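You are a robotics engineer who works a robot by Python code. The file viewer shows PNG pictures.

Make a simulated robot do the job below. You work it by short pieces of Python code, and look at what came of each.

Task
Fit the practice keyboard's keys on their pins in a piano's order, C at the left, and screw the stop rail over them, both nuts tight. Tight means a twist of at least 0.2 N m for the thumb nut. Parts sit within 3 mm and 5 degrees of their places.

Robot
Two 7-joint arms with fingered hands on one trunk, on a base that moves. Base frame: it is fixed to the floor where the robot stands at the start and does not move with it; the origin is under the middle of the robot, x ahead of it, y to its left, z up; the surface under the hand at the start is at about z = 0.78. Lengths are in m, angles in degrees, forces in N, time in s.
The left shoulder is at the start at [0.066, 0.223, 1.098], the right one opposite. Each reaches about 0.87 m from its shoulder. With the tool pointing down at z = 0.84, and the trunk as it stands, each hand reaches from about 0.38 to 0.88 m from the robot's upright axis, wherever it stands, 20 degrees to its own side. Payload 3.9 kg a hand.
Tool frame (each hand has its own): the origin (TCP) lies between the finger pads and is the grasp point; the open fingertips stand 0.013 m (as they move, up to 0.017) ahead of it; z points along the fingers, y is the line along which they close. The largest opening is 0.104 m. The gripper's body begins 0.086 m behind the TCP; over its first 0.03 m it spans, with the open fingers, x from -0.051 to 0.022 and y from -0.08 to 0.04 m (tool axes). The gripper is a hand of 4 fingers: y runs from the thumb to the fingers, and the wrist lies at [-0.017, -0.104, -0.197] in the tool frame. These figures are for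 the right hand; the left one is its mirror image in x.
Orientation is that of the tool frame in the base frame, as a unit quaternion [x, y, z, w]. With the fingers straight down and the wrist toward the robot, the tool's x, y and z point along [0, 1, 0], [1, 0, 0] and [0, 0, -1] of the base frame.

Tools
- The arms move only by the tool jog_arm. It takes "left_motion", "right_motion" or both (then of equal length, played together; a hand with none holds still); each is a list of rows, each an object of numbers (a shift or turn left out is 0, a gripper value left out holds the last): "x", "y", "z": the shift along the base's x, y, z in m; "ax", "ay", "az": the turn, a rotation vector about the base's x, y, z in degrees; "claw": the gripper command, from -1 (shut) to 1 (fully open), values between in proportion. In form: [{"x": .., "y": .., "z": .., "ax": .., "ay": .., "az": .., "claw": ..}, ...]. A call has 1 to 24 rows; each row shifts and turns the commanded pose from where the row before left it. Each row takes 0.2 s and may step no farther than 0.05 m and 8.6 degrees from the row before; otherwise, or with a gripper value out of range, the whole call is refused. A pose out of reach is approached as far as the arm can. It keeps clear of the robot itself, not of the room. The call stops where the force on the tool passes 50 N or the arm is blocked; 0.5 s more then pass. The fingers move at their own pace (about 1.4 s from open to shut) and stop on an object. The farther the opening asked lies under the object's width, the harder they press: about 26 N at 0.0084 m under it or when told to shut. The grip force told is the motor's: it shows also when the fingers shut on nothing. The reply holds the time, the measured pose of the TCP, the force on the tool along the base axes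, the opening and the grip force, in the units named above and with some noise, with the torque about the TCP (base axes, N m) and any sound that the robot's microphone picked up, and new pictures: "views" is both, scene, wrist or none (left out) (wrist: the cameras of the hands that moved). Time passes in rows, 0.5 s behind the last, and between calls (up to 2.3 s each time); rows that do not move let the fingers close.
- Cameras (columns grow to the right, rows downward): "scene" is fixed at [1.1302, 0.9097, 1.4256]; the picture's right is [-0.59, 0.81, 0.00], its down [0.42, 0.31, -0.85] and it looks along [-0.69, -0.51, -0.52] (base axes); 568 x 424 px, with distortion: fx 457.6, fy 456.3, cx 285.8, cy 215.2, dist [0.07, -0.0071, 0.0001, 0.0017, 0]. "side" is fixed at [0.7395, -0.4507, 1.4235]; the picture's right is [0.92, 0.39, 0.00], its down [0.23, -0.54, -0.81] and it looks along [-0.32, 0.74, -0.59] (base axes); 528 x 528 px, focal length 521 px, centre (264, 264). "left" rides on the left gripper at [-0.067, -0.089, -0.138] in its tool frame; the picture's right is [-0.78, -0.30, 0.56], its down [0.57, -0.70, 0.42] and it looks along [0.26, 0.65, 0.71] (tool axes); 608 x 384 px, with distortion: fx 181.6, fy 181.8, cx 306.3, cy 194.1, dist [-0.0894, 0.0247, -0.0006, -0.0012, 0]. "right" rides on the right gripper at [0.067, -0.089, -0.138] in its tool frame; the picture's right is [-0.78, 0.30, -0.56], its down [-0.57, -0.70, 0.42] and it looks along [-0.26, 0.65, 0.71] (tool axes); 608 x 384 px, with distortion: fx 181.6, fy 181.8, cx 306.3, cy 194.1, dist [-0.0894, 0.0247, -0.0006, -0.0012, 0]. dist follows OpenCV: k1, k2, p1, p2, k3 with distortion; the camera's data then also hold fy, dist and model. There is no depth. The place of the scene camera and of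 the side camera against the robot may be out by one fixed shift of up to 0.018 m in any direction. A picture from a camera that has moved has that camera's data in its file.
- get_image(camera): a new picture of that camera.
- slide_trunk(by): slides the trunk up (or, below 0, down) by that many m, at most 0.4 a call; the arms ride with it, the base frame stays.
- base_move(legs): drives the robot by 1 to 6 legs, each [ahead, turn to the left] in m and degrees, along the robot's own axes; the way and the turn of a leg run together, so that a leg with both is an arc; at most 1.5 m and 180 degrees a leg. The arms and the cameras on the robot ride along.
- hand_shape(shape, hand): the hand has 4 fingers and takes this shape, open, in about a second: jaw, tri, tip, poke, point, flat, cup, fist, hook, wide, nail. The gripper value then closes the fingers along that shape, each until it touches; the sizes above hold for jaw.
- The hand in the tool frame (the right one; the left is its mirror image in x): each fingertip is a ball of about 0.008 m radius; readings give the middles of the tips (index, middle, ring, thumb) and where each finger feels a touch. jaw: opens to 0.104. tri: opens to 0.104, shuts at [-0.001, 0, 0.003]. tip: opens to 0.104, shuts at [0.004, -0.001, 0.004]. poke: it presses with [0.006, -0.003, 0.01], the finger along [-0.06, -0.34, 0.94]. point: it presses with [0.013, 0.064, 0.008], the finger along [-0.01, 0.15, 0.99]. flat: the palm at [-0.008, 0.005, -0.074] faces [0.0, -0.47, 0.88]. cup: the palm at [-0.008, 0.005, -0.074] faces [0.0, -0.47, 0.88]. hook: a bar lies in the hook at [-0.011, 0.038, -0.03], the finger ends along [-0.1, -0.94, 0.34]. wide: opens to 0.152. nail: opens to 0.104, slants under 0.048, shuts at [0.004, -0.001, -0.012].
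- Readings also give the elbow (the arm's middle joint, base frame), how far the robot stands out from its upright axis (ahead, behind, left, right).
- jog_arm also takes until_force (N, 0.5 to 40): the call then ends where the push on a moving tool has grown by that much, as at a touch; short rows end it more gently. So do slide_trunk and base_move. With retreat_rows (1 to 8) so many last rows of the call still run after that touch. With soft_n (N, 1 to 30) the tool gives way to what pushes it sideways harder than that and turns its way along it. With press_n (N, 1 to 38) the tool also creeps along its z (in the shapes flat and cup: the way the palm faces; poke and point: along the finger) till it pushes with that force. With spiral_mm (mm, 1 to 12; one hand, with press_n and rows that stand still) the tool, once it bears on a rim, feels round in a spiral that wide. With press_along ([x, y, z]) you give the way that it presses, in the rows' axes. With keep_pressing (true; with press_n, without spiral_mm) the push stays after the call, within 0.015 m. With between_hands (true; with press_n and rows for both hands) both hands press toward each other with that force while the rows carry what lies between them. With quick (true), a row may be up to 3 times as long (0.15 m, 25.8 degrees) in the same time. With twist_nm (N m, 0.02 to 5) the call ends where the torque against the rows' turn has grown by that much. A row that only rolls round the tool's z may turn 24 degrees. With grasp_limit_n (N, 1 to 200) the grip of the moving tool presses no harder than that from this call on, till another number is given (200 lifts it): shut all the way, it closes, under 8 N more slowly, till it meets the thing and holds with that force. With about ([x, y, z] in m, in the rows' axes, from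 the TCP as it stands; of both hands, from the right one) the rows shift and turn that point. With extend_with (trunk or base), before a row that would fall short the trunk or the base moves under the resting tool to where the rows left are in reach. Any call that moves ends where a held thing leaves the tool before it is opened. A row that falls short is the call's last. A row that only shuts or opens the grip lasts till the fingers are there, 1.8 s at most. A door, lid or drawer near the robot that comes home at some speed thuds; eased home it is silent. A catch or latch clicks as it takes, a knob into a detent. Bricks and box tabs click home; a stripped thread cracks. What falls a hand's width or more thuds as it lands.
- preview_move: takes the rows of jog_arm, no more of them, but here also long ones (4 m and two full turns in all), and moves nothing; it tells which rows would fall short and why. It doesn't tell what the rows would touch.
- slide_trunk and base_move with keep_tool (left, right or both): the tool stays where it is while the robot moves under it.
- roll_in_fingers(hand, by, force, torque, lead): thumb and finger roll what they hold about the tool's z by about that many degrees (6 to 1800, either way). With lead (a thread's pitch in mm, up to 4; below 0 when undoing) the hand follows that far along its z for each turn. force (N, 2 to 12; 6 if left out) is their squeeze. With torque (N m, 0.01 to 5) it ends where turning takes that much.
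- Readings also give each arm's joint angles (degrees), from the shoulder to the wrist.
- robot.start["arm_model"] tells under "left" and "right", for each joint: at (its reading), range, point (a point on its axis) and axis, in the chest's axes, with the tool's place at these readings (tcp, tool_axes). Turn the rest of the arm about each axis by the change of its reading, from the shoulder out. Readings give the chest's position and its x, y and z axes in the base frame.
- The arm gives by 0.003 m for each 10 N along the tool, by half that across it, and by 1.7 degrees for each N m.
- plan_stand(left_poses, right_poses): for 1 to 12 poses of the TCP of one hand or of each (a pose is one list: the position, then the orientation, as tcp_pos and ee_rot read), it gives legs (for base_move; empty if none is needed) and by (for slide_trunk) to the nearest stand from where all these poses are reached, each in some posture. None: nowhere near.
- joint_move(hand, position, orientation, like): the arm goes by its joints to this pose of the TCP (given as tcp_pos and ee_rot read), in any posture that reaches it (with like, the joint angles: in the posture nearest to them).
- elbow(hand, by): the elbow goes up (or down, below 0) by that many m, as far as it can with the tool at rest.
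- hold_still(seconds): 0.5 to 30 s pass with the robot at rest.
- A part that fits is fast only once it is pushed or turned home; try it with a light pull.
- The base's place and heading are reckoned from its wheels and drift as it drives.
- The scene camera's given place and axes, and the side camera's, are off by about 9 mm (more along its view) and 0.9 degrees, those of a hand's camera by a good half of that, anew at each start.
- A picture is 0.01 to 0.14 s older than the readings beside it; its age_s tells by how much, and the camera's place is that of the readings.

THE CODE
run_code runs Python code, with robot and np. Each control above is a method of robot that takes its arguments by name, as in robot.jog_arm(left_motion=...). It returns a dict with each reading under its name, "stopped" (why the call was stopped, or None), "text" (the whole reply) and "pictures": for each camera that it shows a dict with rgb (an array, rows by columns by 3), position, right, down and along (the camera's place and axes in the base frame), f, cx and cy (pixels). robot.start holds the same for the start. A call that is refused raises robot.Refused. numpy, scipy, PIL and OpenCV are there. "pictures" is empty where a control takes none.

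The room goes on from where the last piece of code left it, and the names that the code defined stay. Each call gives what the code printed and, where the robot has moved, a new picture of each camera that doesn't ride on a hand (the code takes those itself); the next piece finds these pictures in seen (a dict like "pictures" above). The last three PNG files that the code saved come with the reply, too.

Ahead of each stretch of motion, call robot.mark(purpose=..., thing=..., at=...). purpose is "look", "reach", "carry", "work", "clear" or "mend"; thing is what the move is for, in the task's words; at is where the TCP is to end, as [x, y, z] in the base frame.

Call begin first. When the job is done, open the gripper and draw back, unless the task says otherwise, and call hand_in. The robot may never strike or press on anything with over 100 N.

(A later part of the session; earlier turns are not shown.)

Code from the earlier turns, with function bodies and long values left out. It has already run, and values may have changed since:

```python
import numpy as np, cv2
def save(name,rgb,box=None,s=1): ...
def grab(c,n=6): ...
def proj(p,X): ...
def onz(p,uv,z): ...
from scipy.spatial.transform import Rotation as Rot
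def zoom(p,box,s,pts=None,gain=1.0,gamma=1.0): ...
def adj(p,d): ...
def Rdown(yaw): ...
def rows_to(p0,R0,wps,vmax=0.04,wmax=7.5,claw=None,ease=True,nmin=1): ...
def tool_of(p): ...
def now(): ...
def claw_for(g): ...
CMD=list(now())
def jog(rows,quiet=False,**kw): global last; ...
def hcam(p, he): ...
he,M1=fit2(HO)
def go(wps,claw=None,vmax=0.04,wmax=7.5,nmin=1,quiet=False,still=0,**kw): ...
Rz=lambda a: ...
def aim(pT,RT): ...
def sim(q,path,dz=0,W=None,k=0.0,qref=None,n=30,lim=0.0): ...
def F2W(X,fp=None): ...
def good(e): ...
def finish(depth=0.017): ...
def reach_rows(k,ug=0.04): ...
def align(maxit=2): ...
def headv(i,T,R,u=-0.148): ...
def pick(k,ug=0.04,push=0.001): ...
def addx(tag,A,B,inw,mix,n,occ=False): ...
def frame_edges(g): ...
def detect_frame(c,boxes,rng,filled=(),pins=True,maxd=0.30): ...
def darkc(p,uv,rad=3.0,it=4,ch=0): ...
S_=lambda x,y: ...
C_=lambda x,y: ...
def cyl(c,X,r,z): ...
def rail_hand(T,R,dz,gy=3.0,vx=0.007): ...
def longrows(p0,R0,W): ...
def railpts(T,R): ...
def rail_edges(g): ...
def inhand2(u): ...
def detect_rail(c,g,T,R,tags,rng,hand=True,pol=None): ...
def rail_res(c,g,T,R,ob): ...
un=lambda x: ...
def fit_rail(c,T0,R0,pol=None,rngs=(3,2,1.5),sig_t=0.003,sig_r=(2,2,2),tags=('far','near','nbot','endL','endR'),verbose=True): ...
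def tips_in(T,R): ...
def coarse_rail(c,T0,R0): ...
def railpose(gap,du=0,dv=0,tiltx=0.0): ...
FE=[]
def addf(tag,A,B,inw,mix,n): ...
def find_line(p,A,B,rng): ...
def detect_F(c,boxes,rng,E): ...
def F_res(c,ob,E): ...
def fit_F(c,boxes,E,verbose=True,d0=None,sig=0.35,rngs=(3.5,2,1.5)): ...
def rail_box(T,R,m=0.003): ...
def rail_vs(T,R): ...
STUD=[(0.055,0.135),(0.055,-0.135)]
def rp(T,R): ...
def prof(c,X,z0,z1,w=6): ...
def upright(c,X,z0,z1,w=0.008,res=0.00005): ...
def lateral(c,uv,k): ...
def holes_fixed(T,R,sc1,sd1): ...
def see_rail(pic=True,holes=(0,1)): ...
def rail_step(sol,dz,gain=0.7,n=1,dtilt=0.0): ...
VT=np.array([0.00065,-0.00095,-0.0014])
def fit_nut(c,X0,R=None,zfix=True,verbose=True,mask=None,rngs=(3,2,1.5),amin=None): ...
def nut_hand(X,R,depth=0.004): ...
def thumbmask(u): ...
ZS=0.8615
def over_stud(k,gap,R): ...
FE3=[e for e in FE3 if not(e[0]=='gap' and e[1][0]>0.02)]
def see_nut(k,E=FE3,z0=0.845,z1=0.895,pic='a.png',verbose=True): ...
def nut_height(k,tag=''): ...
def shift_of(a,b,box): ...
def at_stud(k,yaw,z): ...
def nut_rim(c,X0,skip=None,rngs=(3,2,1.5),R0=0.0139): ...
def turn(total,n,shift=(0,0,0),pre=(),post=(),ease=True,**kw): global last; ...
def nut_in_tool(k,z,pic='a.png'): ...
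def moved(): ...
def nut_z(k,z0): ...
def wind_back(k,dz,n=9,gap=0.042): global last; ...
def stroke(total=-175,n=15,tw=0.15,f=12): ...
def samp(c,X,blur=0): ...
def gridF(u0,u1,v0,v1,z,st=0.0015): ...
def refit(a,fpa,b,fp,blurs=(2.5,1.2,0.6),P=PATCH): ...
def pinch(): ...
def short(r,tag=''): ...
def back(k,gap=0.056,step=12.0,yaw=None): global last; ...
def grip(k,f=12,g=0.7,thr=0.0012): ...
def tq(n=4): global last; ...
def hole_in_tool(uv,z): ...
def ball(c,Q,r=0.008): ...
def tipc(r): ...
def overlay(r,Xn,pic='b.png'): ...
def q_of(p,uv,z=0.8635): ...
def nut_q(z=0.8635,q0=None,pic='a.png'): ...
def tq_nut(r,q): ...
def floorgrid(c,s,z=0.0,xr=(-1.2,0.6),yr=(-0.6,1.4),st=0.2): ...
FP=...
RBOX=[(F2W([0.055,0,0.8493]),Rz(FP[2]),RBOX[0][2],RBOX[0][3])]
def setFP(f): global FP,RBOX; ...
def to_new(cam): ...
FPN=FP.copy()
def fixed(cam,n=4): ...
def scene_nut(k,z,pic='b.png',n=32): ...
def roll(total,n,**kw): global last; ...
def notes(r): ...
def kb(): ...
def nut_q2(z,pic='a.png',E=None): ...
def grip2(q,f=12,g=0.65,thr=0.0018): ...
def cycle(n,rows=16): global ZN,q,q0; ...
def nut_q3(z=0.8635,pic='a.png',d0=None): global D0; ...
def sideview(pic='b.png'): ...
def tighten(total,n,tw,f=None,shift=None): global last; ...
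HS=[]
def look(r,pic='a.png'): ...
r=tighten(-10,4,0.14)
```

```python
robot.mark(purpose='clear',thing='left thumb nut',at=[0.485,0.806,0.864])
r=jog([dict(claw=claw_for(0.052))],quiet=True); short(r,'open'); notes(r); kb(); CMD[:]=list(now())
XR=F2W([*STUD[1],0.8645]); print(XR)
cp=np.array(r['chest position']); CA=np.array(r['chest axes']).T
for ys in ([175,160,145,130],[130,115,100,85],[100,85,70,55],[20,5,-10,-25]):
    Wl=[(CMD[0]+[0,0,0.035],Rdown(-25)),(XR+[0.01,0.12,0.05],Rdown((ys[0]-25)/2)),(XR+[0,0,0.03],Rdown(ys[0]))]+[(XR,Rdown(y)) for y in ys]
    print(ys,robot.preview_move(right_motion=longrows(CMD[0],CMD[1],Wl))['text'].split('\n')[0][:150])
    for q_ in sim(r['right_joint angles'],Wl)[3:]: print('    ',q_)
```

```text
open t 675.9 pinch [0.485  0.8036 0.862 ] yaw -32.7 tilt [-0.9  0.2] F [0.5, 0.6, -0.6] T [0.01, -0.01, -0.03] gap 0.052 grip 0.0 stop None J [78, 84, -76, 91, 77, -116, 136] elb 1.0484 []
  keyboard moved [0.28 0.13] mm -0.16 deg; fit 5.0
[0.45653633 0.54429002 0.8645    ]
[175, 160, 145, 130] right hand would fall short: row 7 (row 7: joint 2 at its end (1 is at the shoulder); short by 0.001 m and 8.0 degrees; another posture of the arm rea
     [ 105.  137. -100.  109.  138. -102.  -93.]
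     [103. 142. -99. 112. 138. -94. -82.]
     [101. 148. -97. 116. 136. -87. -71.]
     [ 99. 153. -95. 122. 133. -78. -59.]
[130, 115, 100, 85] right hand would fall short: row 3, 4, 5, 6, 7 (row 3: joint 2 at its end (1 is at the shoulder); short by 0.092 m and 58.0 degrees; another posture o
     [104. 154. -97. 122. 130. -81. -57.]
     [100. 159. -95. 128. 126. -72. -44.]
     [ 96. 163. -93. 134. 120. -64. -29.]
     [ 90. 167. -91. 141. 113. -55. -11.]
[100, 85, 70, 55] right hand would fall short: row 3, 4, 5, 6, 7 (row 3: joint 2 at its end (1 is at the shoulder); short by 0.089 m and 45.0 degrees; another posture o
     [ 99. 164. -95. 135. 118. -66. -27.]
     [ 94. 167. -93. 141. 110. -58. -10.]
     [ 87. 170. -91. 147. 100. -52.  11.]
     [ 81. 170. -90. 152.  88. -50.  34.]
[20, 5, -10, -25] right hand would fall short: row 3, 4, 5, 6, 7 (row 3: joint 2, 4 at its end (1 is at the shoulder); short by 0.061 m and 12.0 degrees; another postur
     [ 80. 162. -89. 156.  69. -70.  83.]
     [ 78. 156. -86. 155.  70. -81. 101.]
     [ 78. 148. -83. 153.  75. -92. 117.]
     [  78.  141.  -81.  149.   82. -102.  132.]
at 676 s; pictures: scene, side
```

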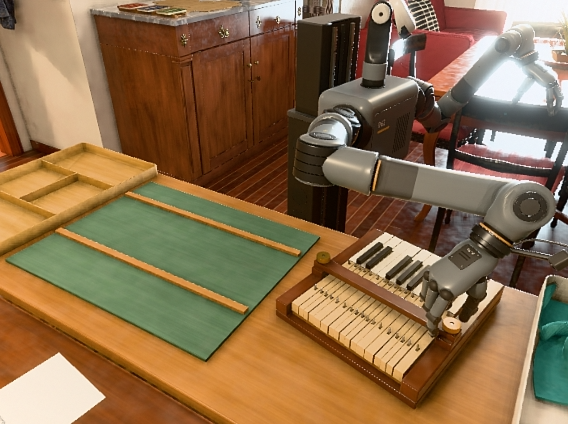

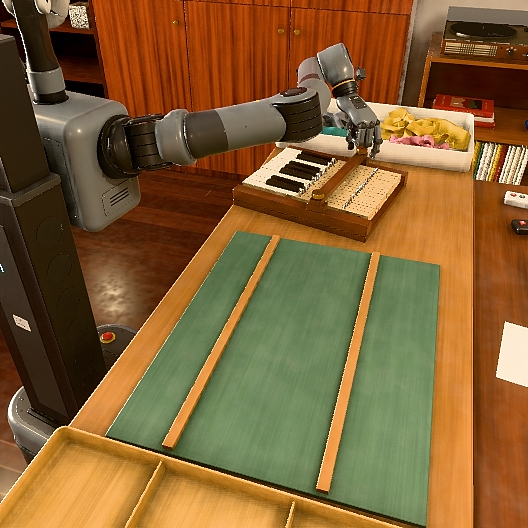

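```python
robot.mark(purpose='mend',thing='right thumb nut',at=[float(x) for x in XR])
p0=CMD[0]; W=[(p0+[0,0,0.022],CMD[1]),(p0+[-0.003,-0.03,0.042],Rdown(-20)),(np.array([0.474,0.685,0.908]),Rdown(22))]
rows=rows_to(CMD[0],CMD[1],W,0.025,7.0); rows.insert(0,dict(z=0.003)); rows[-3]['z']-=0.003
t_=robot.preview_move(right_motion=rows)['text']; print(len(rows),t_[:100])
if t_.startswith('every'):
    r=jog(rows,quiet=True); short(r,'lifted'); notes(r)
    r=robot.base_move(legs=[[0.0,-39.0]],keep_tool='right'); last=r; CMD[:]=list(now()); short(r,'turned')
    print([l for l in r['text'].split('\n') if not l.startswith(('left_','right_'))]); print(r['left_tcp_pos'],r['left_ft_force']); kb()
    p=grab('right',16); c=hcam(p,he)
    pts=np.vstack([proj(c,F2W((e[1]+e[2])/2)) for e in FE+FE3]+[cyl(c,F2W([*STUD[k],0.8635]),0.014,0.8635)[::2] for k in (0,1)])
    save('a.png',zoom(c,(100,60,520,380),3,pts,gamma=0.7))
```

```text
12 every row is in reach
right fingertips at the last pose, as now bent (base frame): [[0.502, 0.712, 0
lifted t 678.6 pinch [0.4722 0.6945 0.9096] yaw 21.7 tilt [0.3 0.6] F [-0.6, -0.4, -0.9] T [0.02, 0.0, -0.02] gap 0.0522 grip 0.1 stop None J [85, 127, -81, 132, 73, -83, 89] elb 1.0904 []
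turned t 685.0 pinch [0.4788 0.6863 0.91  ] yaw 20.8 tilt [-0.   0.4] F [0.9, -0.8, -0.6] T [-0.02, 0.0, 0.0] gap 0.0522 grip 0.1 stop None J [96, 58, -80, 101, 69, -86, 88] elb 1.0772 []
['clock: 685.0', 'trunk travel left (down, up): [-0.431, 0.509]', 'robot x, y, heading: [-0.0711, 0.3086, 44.8]', 'stands out: [0.715, 0.241, 0.556, 0.437]', 'chest position: [-0.0719, 0.3093, 0.9785]', 'chest axes: [[0.71, 0.7042, -0.0001], [-0.7042, 0.71, -0.0001], [0.0001, 0.0001, 1.0]]', 'stops so far: 1']
[-0.185, 0.9049, 0.9282] [0.5, -0.2, 0.2]
  keyboard moved [0.25 0.16] mm -0.16 deg; fit 4.9
at 685 s; pictures: scene, side, a.png
```

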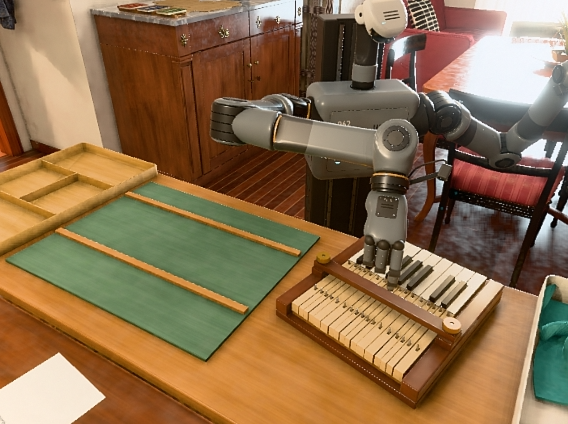

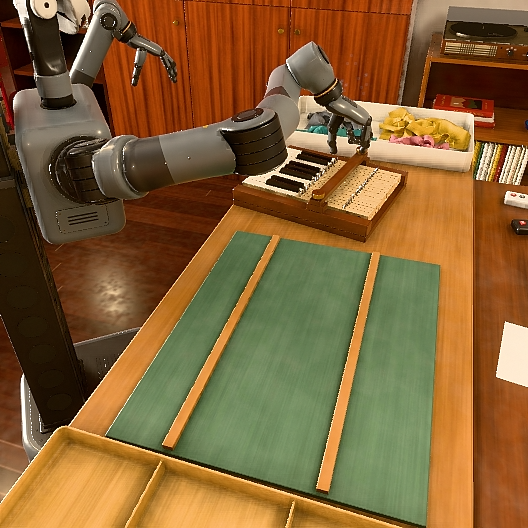

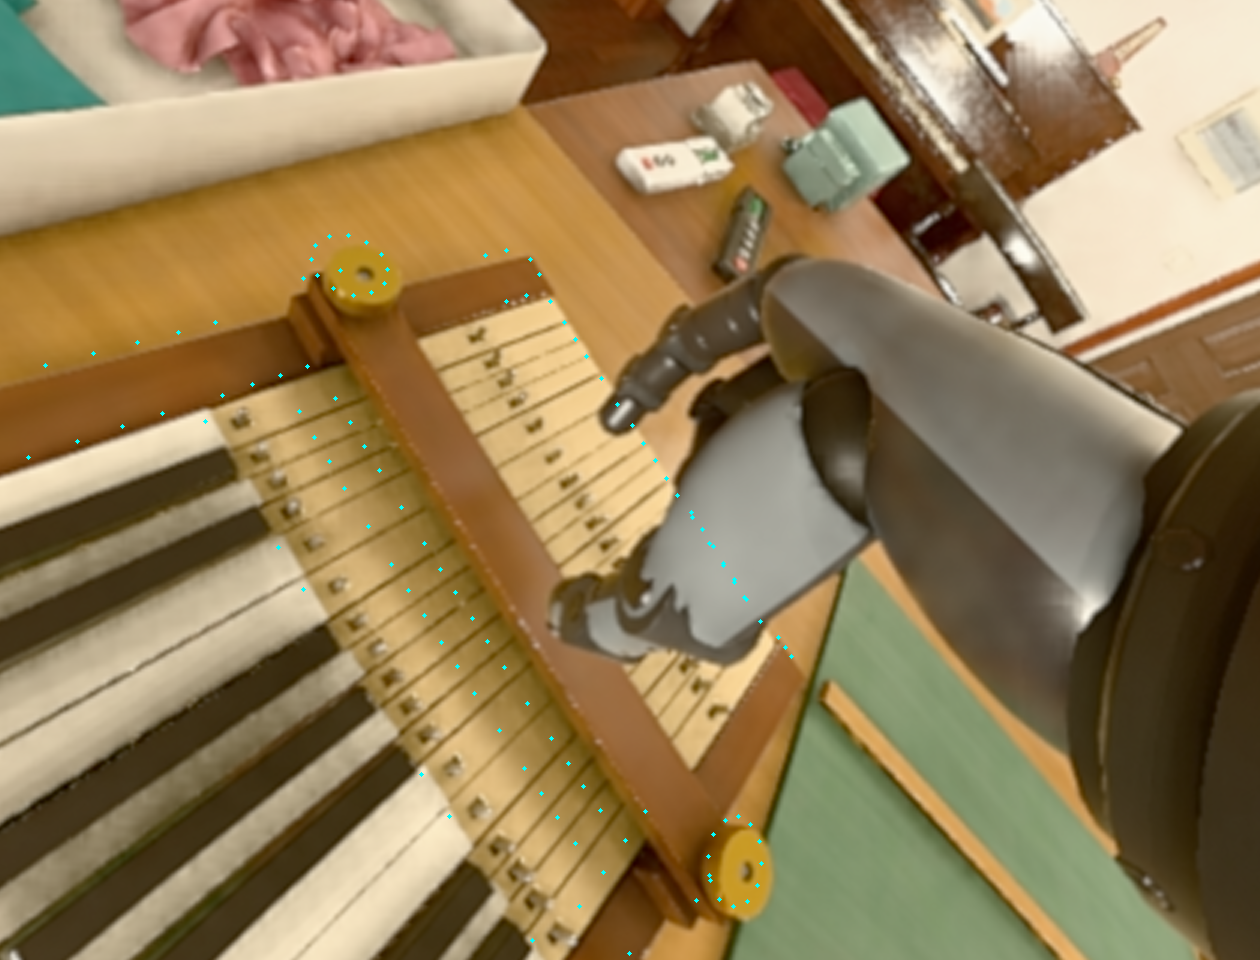

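```python
A=np.array([onz(c,np.array(u),0.863) for u in ((222,151.3),(348.7,350.3))]).reshape(2,-1); print(A.round(4),np.linalg.norm(A[0]-A[1]))
v=A[0,:2]-A[1,:2]; yaw=np.arctan2(v[1],v[0])-np.pi/2; o=A[:,:2].mean(0)-Rz(yaw)[:2,:2]@[0.055,0]
FPK=FP.copy()      # keyboard in the frame before this turn
setFP([o[0],o[1],yaw]); EA=FE+FE3
for it in range(3):
    d,fo=fit_F(c,RBOX,EA,rngs=(2.5,2,1.5),verbose=it==2)
    Rd=Rz(d[5]); o=np.r_[FP[:2],0]; o2=c['position']+Rd.T@(o-c['position']-np.r_[d[:2],0]); setFP([o2[0],o2[1],FP[2]-d[5]])
print(FP,((FP-FPK)[:2]*1000).round(1),np.degrees(FP[2]-FPK[2]).round(2),[F2W([*s,ZS]).round(4) for s in STUD])
# the fixed cameras, carried into the new frame
Rr=Rz(FP[2]-FPK[2]); o2=Rr@(np.r_[FPN[:2],0]-np.r_[FPK[:2],0])+np.r_[FP[:2],0]; FPN=np.array([o2[0],o2[1],FPN[2]+FP[2]-FPK[2]])
S1=dict(sc=fixed('scene',12),fp=FP.copy())
QW=np.array([0.0041,-0.0015,0.002]); R=Rdown(42); XN=F2W([*STUD[1],0.8635]); tt=XN-R@(QW-VT); tt[2]+=0.001; print(tt)
pc,Rc=aim(tt,R); W=[(pc+[0.002,0.02,0.035],Rdown(38)),(pc+[0,0,0.016],Rc),(pc,Rc)]
rows=rows_to(CMD[0],CMD[1],W,0.02,7.0); print(len(rows),robot.preview_move(right_motion=rows+[dict(az=-8.0)]*7)['text'][:100])
cp=np.array(last['chest position']); CA=np.array(last['chest axes']).T
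for q_ in sim(last['right_joint angles'],[(tt,Rdown(y)) for y in (42,30,18,6,-6)]): print(q_)
```

```text
[[0.4894 0.8069 0.863 ]
 [0.4571 0.5372 0.863 ]] 0.2716788892771644
  frame n 79 corr [-0.09  0.05 -1.9 ] [ 0.36 -0.34 -0.02] sd [0.7  0.62 0.28] [0.13 0.16 0.1 ] {'oL': (16, -0.16), 'cB': (5, 0.92), 'kL': (10, 0.47), 'kRt': (2, 0.02), 'rear': (4, -0.06), 'plate': (10, -0.0), 'gap': (32, -0.02)}
[ 0.41904979  0.68072823 -0.11715772] [ 2.4 -3.8] -0.44 [array([0.4895, 0.8084, 0.8615]), array([0.4579, 0.5402, 0.8615])]
[0.46060986 0.5380289  0.8679    ]
10 every row is in reach
right fingertips at the last pose, as now bent (base frame): [[0.495, 0.541, 0
[ 85.  93. -78. 135.  68. -66.  72.]
[ 86.  89. -78. 135.  65. -75.  85.]
[ 88.  85. -79. 134.  65. -85.  97.]
[ 89.  80. -79. 131.  67. -93. 109.]
[  90.   76.  -80.  128.   71. -101.  120.]
at 685 s; pictures: scene, side
```

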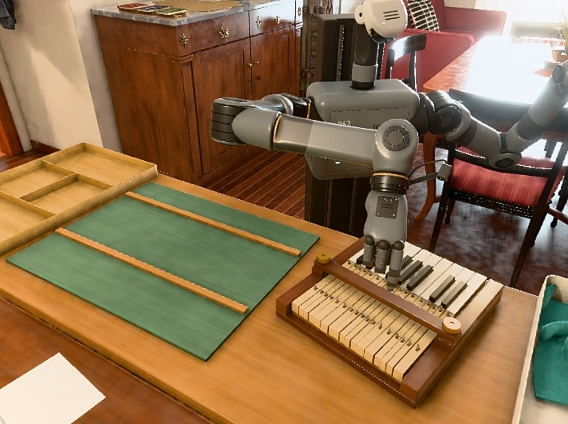

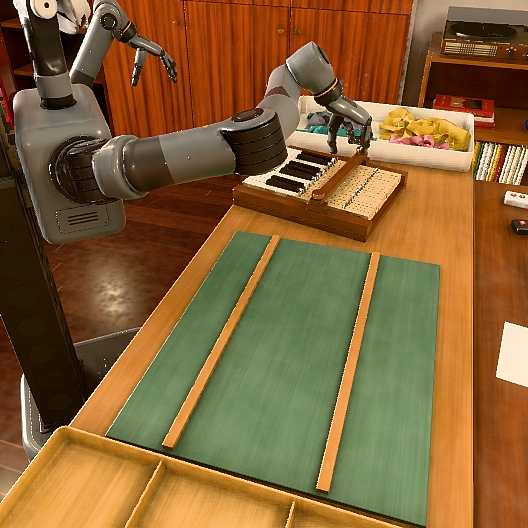

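```python
R=Rdown(34); tt=XN-R@(QW-VT); tt[2]+=0.001
pc,Rc=aim(tt,R); W=[(pc+[0.002,0.02,0.035],Rdown(32)),(pc+[0,0,0.016],Rc),(pc,Rc)]
r=go(W,claw=claw_for(0.046),vmax=0.02,wmax=7.0,quiet=True); short(r,'down'); notes(r)
ER=[e for e in FE+FE3 if (e[1][1]+e[2][1])/2<0.08]
def nut_q4(k=1,z=0.8635,pic='a.png',E=None):
    E=ER if E is None else E
    p=grab('right',16); c=hcam(p,he); t,Rt=tool_of(p); best=None
    for dx,dy in ((0,0),(-0.002,0.002),(0.002,0.002),(-0.002,-0.002),(0.002,-0.002),(0,0.003),(0,-0.003)):
        try: d,fo=fit_F(c,RBOX,E,verbose=False,d0=np.array([dx,dy,-0.001,0,0,0]),rngs=(2.5,2,1.5))
        except Exception: continue
        sc_=(np.abs(F_res(adj(c,d),fo,E))<0.5).sum()
        if best is None or sc_>best[0]: best=(sc_,d)
    d=best[1]; c2=adj(c,d); Rd=Rot.from_rotvec(d[3:]).as_matrix(); t2=c2['position']+Rd@(t-c['position']); R2=Rd@Rt
    X0=F2W([*STUD[k],z]); b2=None
    for dx in (-0.002,0,0.002):
        for dy in (-0.002,0,0.002):
            try: X,pts,res=nut_rim(c2,X0+[dx,dy,0],lambda u:u[1]>238 or (u[0]>312 and u[1]>228))
            except Exception: continue
            n=int((np.abs(res)<0.4).sum())
            if b2 is None or n>b2[0]: b2=(n,X,pts)
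    n,X,pts=b2; q0=R2.T@(X0-t2)+VT; q=R2.T@(X-t2)+VT
    print('  nut in tool: frame',(q0*1000).round(1),'rim',(q*1000).round(1),'n',n,'px',proj(c2,X).round(1),'| inliers',best[0],'corr',(d[:3]*1000).round(1),np.degrees(d[3:]).round(1))
    box=(265,190,335,260)
    save(pic,np.hstack([zoom(c2,box,8,pts if len(pts) else None,gamma=0.7),zoom(c2,box,8,np.vstack([cyl(c2,X0,0.0139,z),cyl(c2,X0,0.003,z)[::3]]),gamma=0.7)])); return q0,q
def sideview(pic='b.png',k=1):
    a=fixed('side',24); u=proj(a,F2W([*STUD[k],0.86])).ravel(); save(pic,zoom(a,(u[0]-26,u[1]-22,u[0]+26,u[1]+14),18,gamma=0.7))
q0,q=nut_q4(); sideview()
```

```text
down t 687.4 pinch [0.4558 0.5419 0.8691] yaw 33.9 tilt [ 0.2 -0. ] F [-0.8, 0.3, -0.1] T [-0.02, 0.01, 0.0] gap 0.046 grip 0.0 stop None J [85, 91, -78, 135, 66, -72, 81] elb 1.0728 []
  nut in tool: frame [ 2.2 -2.2  1.7] rim [ 3.8 -4.1  1.7] n 8 px [299.8 229.6] | inliers 68 corr [-0.9  0.2 -3.7] [ 0.1 -0.7  0. ]
at 687 s; pictures: scene, side, a.png, b.png
```

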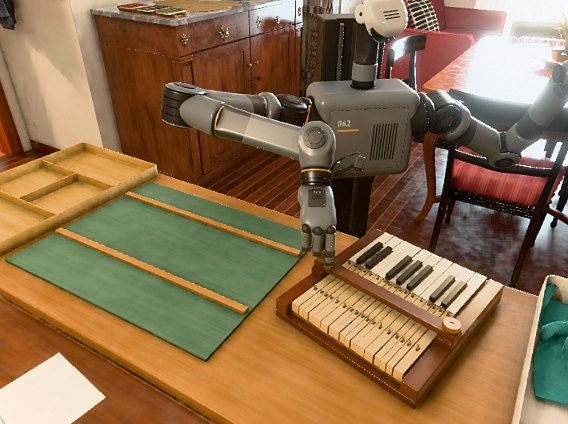

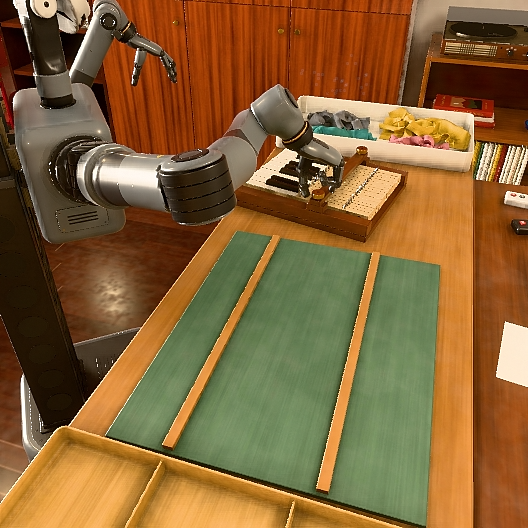

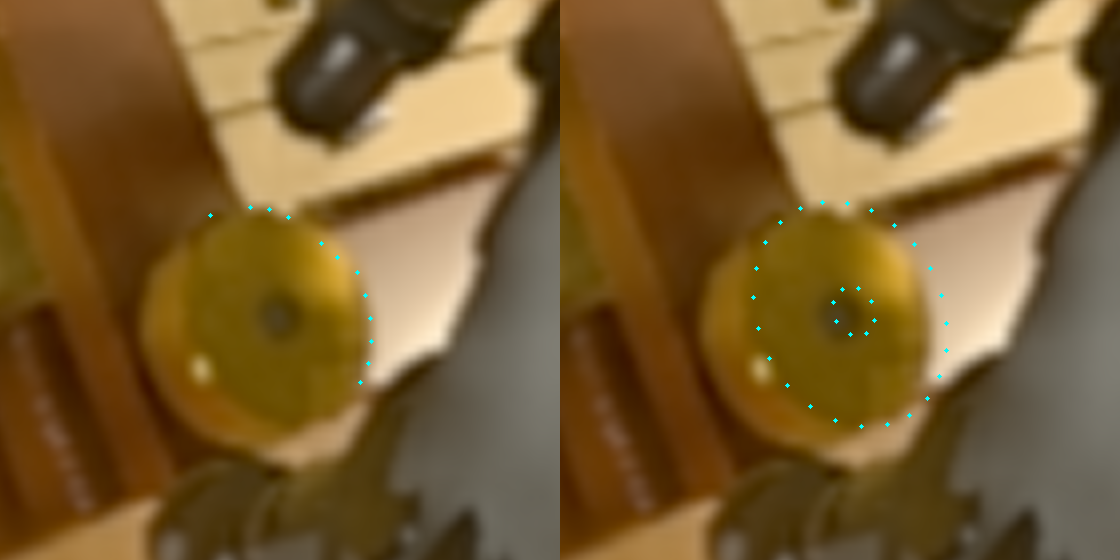

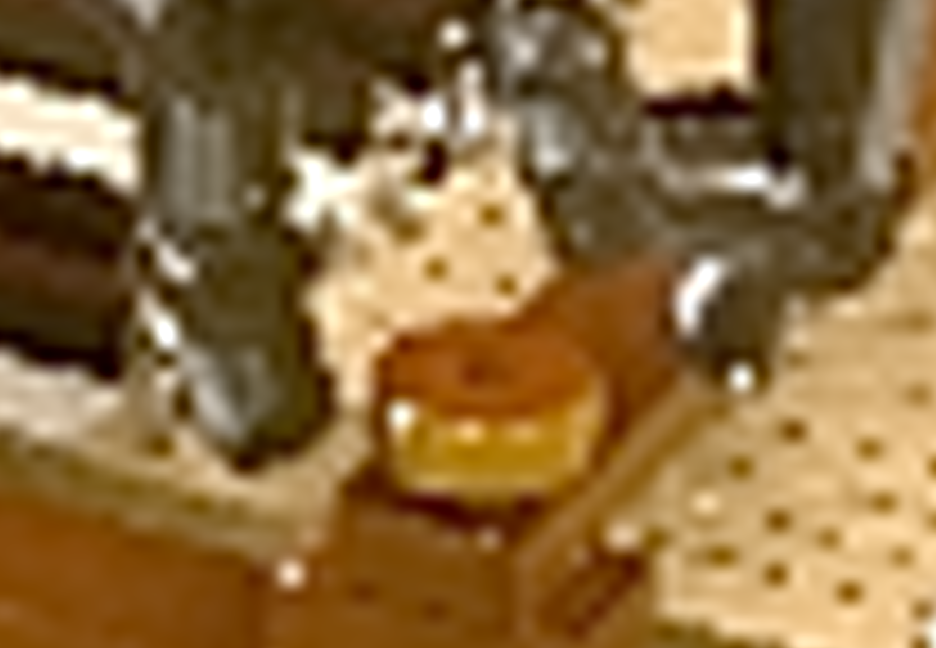

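```python
d=now()[1]@np.array([-0.0011,-0.0017,0.0036])*0.85
r=jog([dict(x=float(d[0]/2),y=float(d[1]/2),z=float(d[2]/2),claw=claw_for(0.035)),dict(x=float(d[0]/2),y=float(d[1]/2),z=float(d[2]/2))],quiet=True); short(r,'seat'); print(r['right_fingertips'])
q0,q=nut_q4(); sideview()
```

```text
seat t 688.2 pinch [0.4557 0.5388 0.8643] yaw 34.0 tilt [0.1 0. ] F [-0.4, -0.2, 0.4] T [0.01, 0.0, -0.01] gap 0.0334 grip 0.1 stop None J [85, 91, -78, 136, 65, -72, 82] elb 1.0763 []
[[0.0084, 0.0212, 0.0029], [-0.0111, -0.003, -0.0464], [-0.0299, -0.0073, -0.0544], [-0.0001, -0.0231, 0.003]]
  nut in tool: frame [ 2.9 -0.7 -1.8] rim [ 5.2 -2.1 -1.8] n 7 px [301.3 226.1] | inliers 65 corr [-1.9  2.  -2.6] [ 0.1 -0.7 -0. ]
at 688 s; pictures: scene, side, a.png, b.png
```

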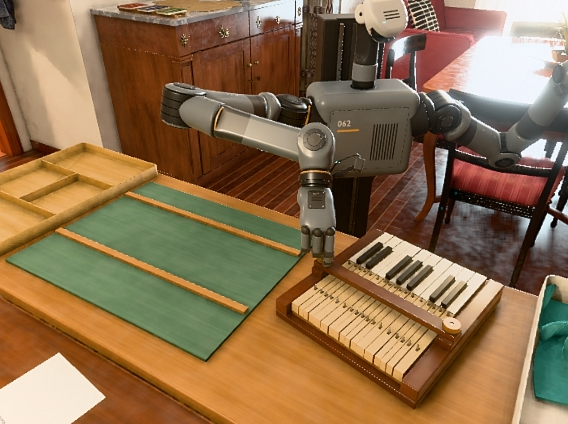

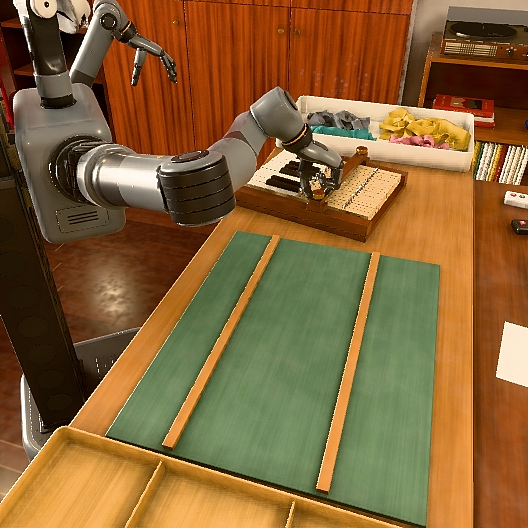

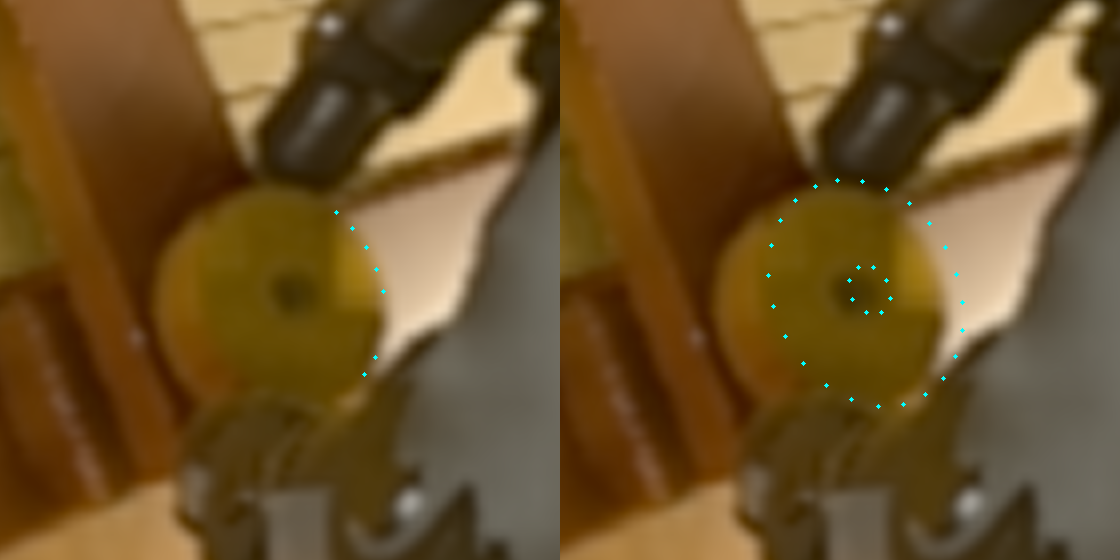

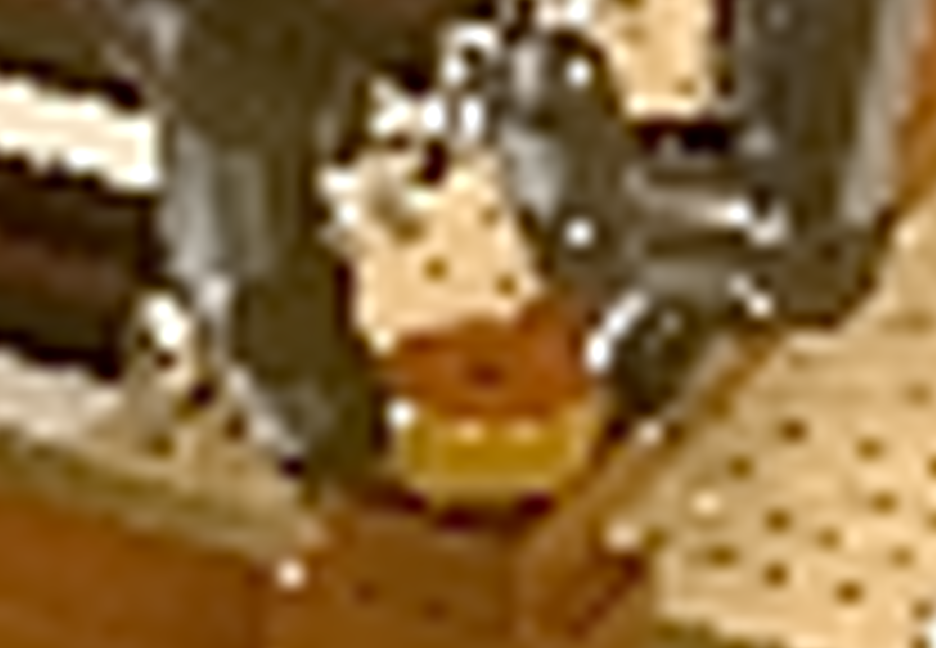

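```python
robot.mark(purpose='work',thing='right thumb nut',at=[0.4585,0.5355,0.8643])
def look(r,pic='a.png',k=1):
    p=grab('right',12); HS.append(p); T,Ft=tq_nut(r,np.array([0.0043,-0.002,0]))
    a=fixed('side',24); u=proj(a,F2W([*STUD[k],0.86])).ravel()
    im=np.vstack([np.hstack([zoom(x,(275,200,327,252),10,[(301.3,226.6)],gamma=0.7) for x in HS[-2:]]),zoom(a,(u[0]-26,u[1]-12,u[0]+26,u[1]+12),20,gamma=0.7)[:,:1040]])
    save(pic,im); return T,Ft
r=jog([dict(claw=-1)],quiet=True,grasp_limit_n=13); short(r,'grip'); notes(r); print(r['right_fingertips']); HS.append(grab('right',12))
if r['right_touch'][0][2]<0.006 and np.linalg.norm(r['right_ft_force'])<4:
    r=tighten(-12,4,0.4)
T,Ft=look(r)
```

```text
grip t 689.5 pinch [0.4559 0.5392 0.8638] yaw 33.9 tilt [0.1 0. ] F [-0.1, 0.5, 0.3] T [0.03, -0.02, -0.03] gap 0.0223 grip 9.7 stop None J [85, 91, -78, 136, 65, -72, 82] elb 1.0763 ['right_touch: [[0.0071, 0.0112, 0.0038], -, -, [0.0006, -0.0153, 0.0027]]']
[[0.0081, 0.0154, 0.0046], [-0.0112, -0.0032, -0.0517], [-0.0301, -0.0066, -0.0593], [-0.0011, -0.0209, 0.003]]
tighten t 690.8 pinch [0.4565 0.5408 0.8649] yaw 22.2 tilt [ 0.1 -0.2] F [-0.1, 2.4, 0.3] T [0.03, 0.0, 0.08] gap 0.0205 grip 12.8 stop None J [86, 87, -78, 135, 64, -82, 94] elb 1.0706 ['right_touch: [[0.0068, 0.0101, 0.0043], -, -, [0.0003, -0.0156, 0.0025]]']
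   tips [0.0081, 0.0154, 0.0046] [-0.0034, -0.0213, 0.0031]
  twist on the nut 0.088 force in tool [ 2.3  0.8 -0.3]
at 691 s; pictures: scene, side, a.png
```

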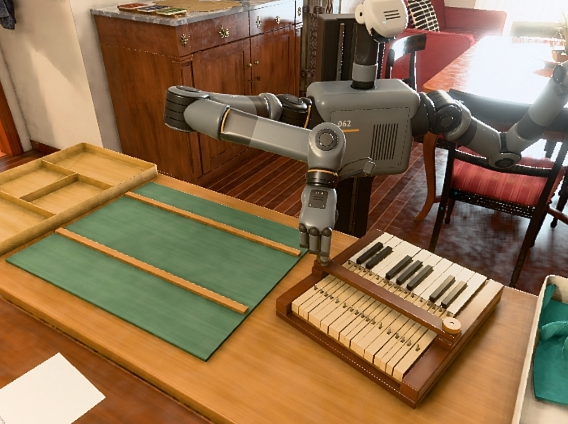

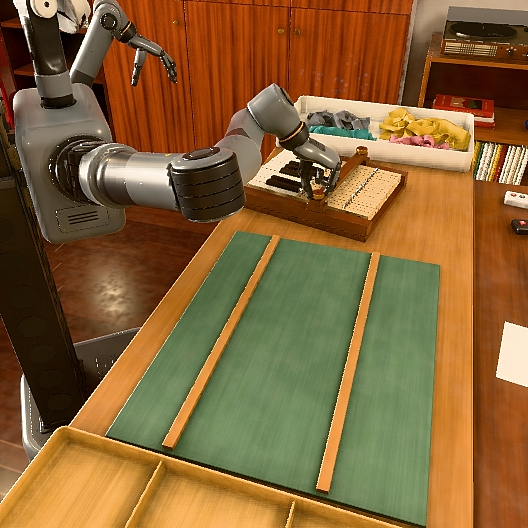

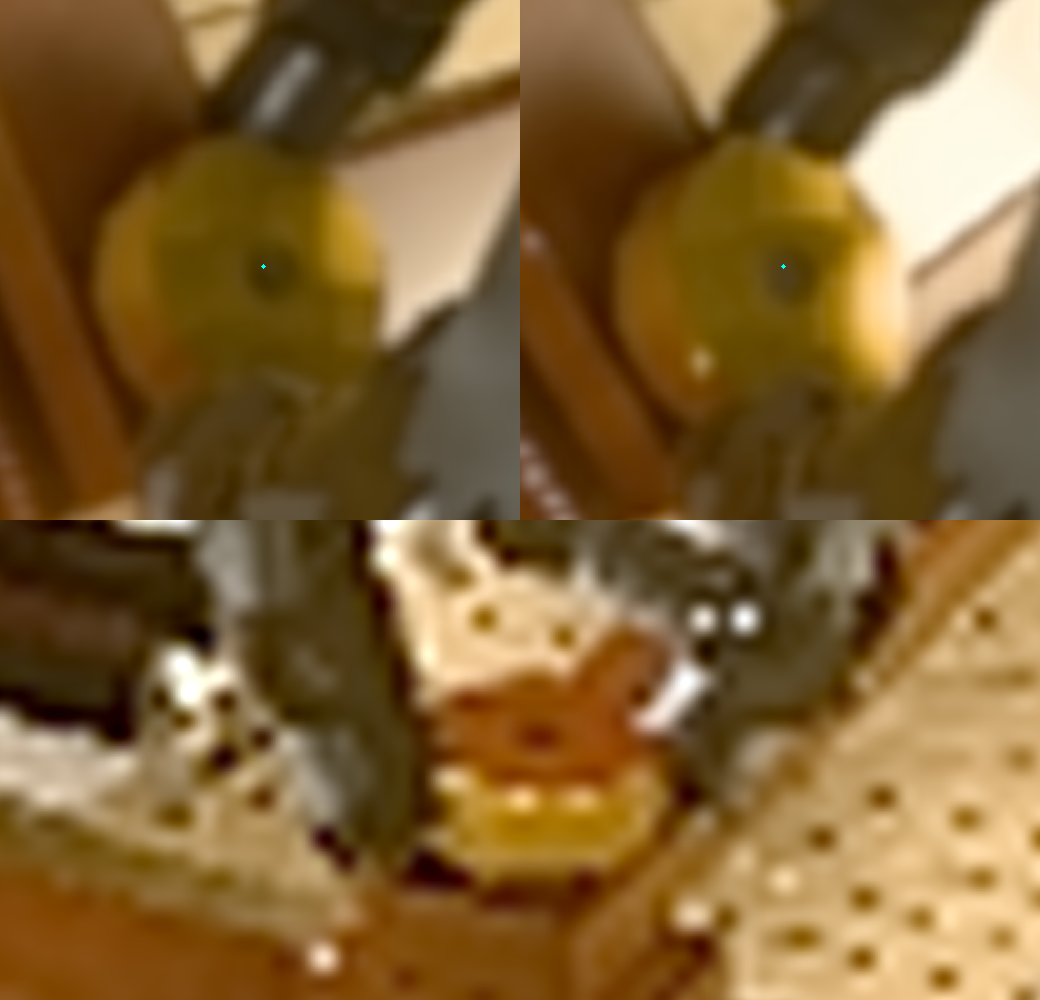

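```python
r=tighten(-10,4,0.35,f=24); T,Ft=look(r)
```

```text
tighten t 692.0 pinch [0.4569 0.5378 0.8644] yaw 12.3 tilt [ 0.2 -0.2] F [1.4, -4.7, -0.1] T [0.01, -0.05, 0.09] gap 0.0181 grip 23.8 stop None J [86, 84, -78, 134, 65, -89, 103] elb 1.0669 ['right_touch: [[0.0078, 0.01, 0.0026], -, -, [0.0002, -0.0157, 0.0018]]']
   tips [0.0078, 0.014, 0.0034] [-0.0034, -0.0199, 0.0019]
  twist on the nut 0.082 force in tool [-4.9  0.4  0.1]
at 692 s; pictures: scene, side, a.png
```

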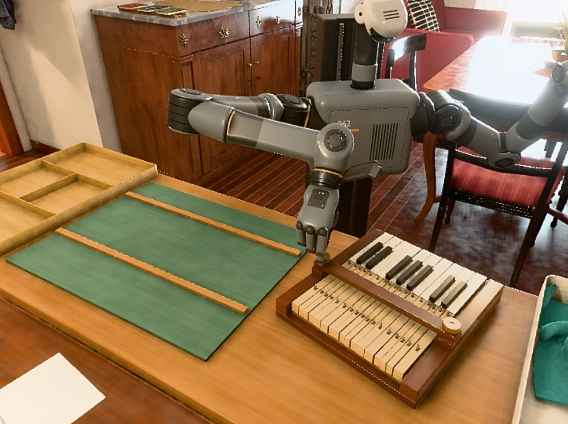

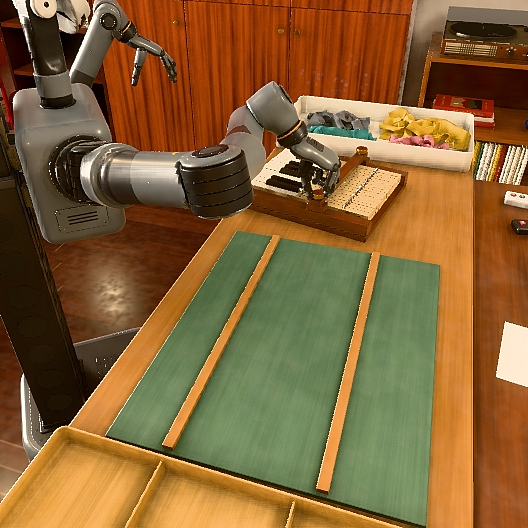

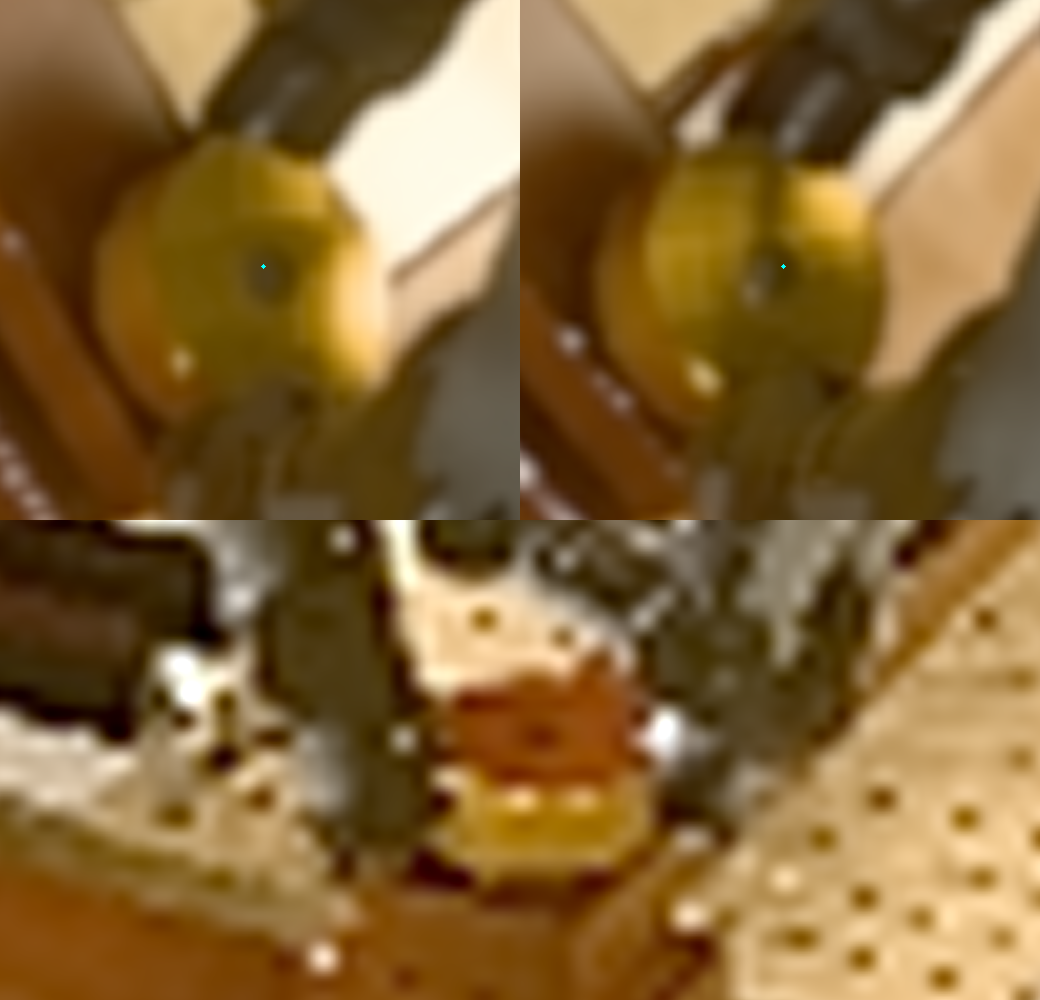

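```python
r=tighten(-10,4,0.25,shift=(0.0016,0,0)); T,Ft=look(r)
```

```text
tighten t 693.4 pinch [0.4558 0.5404 0.865 ] yaw 2.3 tilt [ 0.  -0.2] F [1.7, -3.6, 0.6] T [0.03, -0.03, 0.11] gap 0.0169 grip 24.4 stop None J [88, 79, -79, 131, 67, -96, 113] elb 1.0744 ['right_touch: [[0.0071, 0.0102, 0.0039], -, -, [-0.0011, -0.0147, 0.0022]]']
   tips [0.0078, 0.014, 0.0034] [-0.002, -0.0198, 0.0022]
  twist on the nut 0.109 force in tool [-3.7  1.6 -0.6]
at 693 s; pictures: scene, side, a.png
```

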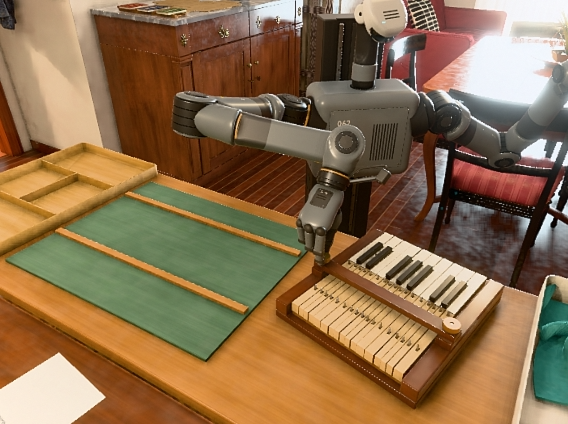

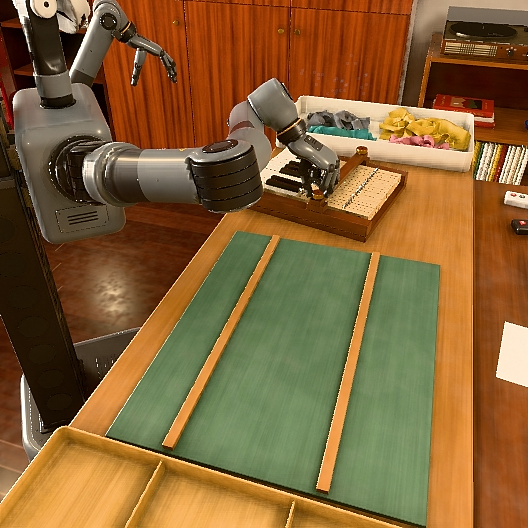

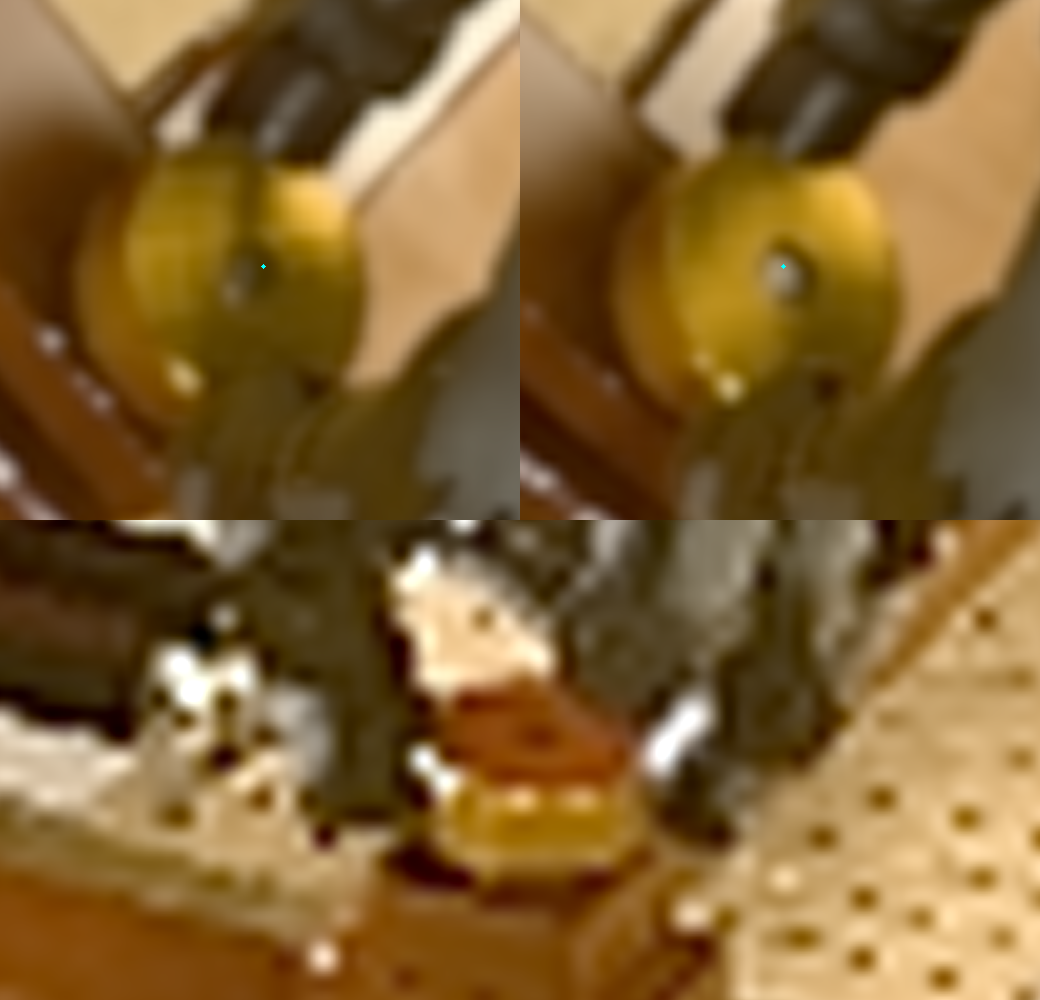

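```python
r=tighten(-12,4,0.15,shift=(0.0004,0,0)); T,Ft=look(r)
```

```text
tighten t 694.7 pinch [0.4566 0.5409 0.8647] yaw -6.1 tilt [ 0.2 -0.2] F [1.9, -2.0, 0.6] T [0.02, -0.05, 0.25] gap 0.0167 grip 23.7 stop stopped in row 4 (right hand): the torque grew by the amount asked; the commanded pose is now the measured one J [89, 76, -79, 129, 70, -102, 120] elb 1.0729 ['right_touch: [[0.0063, 0.0104, 0.0039], -, -, [0.0, -0.0146, 0.0039]]']
    ['stopped in row 4 (right hand): the torque grew by the amount asked; the commanded pose is now the measured one']
   tips [0.0078, 0.014, 0.0034] [-0.0015, -0.0201, 0.0035]
  twist on the nut 0.255 force in tool [-1.8  2.1 -0.6]
at 695 s; pictures: scene, side, a.png
```

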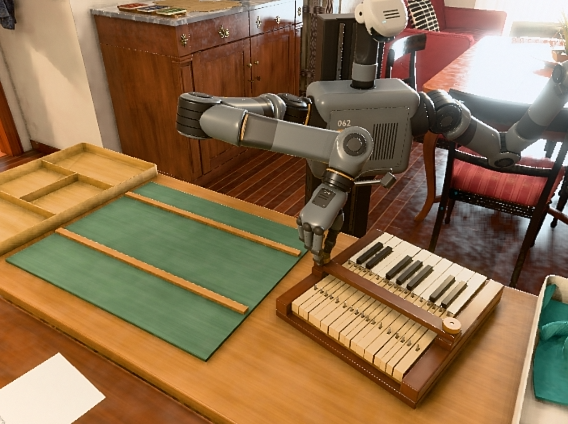

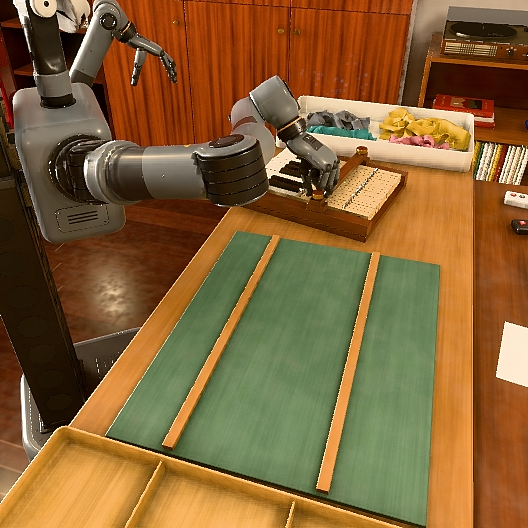

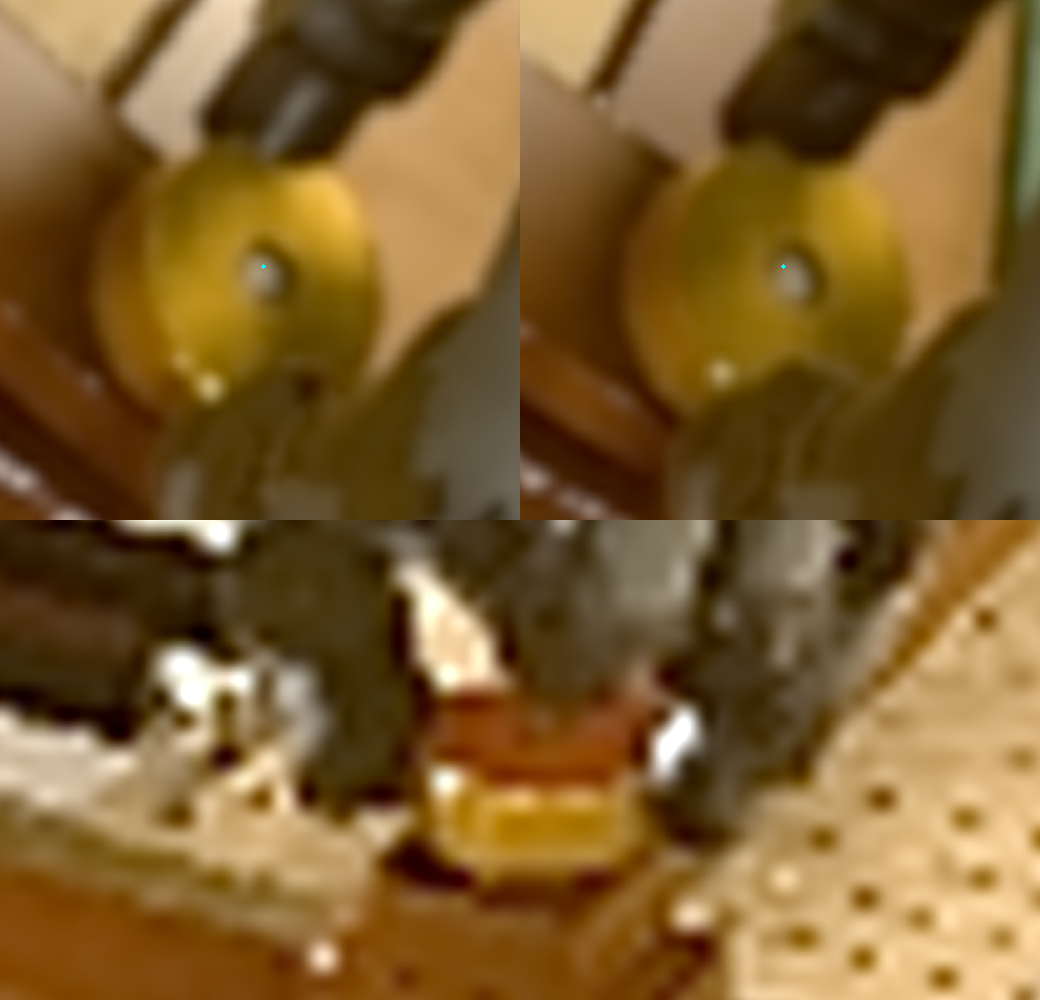

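```python
r=tighten(-5,3,0.08); T,Ft=look(r)
```

```text
tighten t 696.7 pinch [0.4569 0.5468 0.8668] yaw -10.8 tilt [ 0.8 -0.2] F [4.0, 10.4, 4.0] T [0.05, -0.01, -0.07] gap 0.0059 grip 5.2 stop stopped in row 3 (right hand): the held thing left the tool; the commanded pose is now the measured one J [89, 74, -79, 127, 72, -104, 125] elb 1.0702 ['right_touch: [-, -, -, [-0.0003, -0.0046, 0.0016]]']
    ['stopped in row 3 (right hand): the held thing left the tool; the commanded pose is now the measured one']
   tips [0.0076, 0.0121, 0.0039] [0.0072, -0.0019, 0.001]
  twist on the nut -0.040 force in tool [11.   2.  -3.8]
at 697 s; pictures: scene, side, a.png
```

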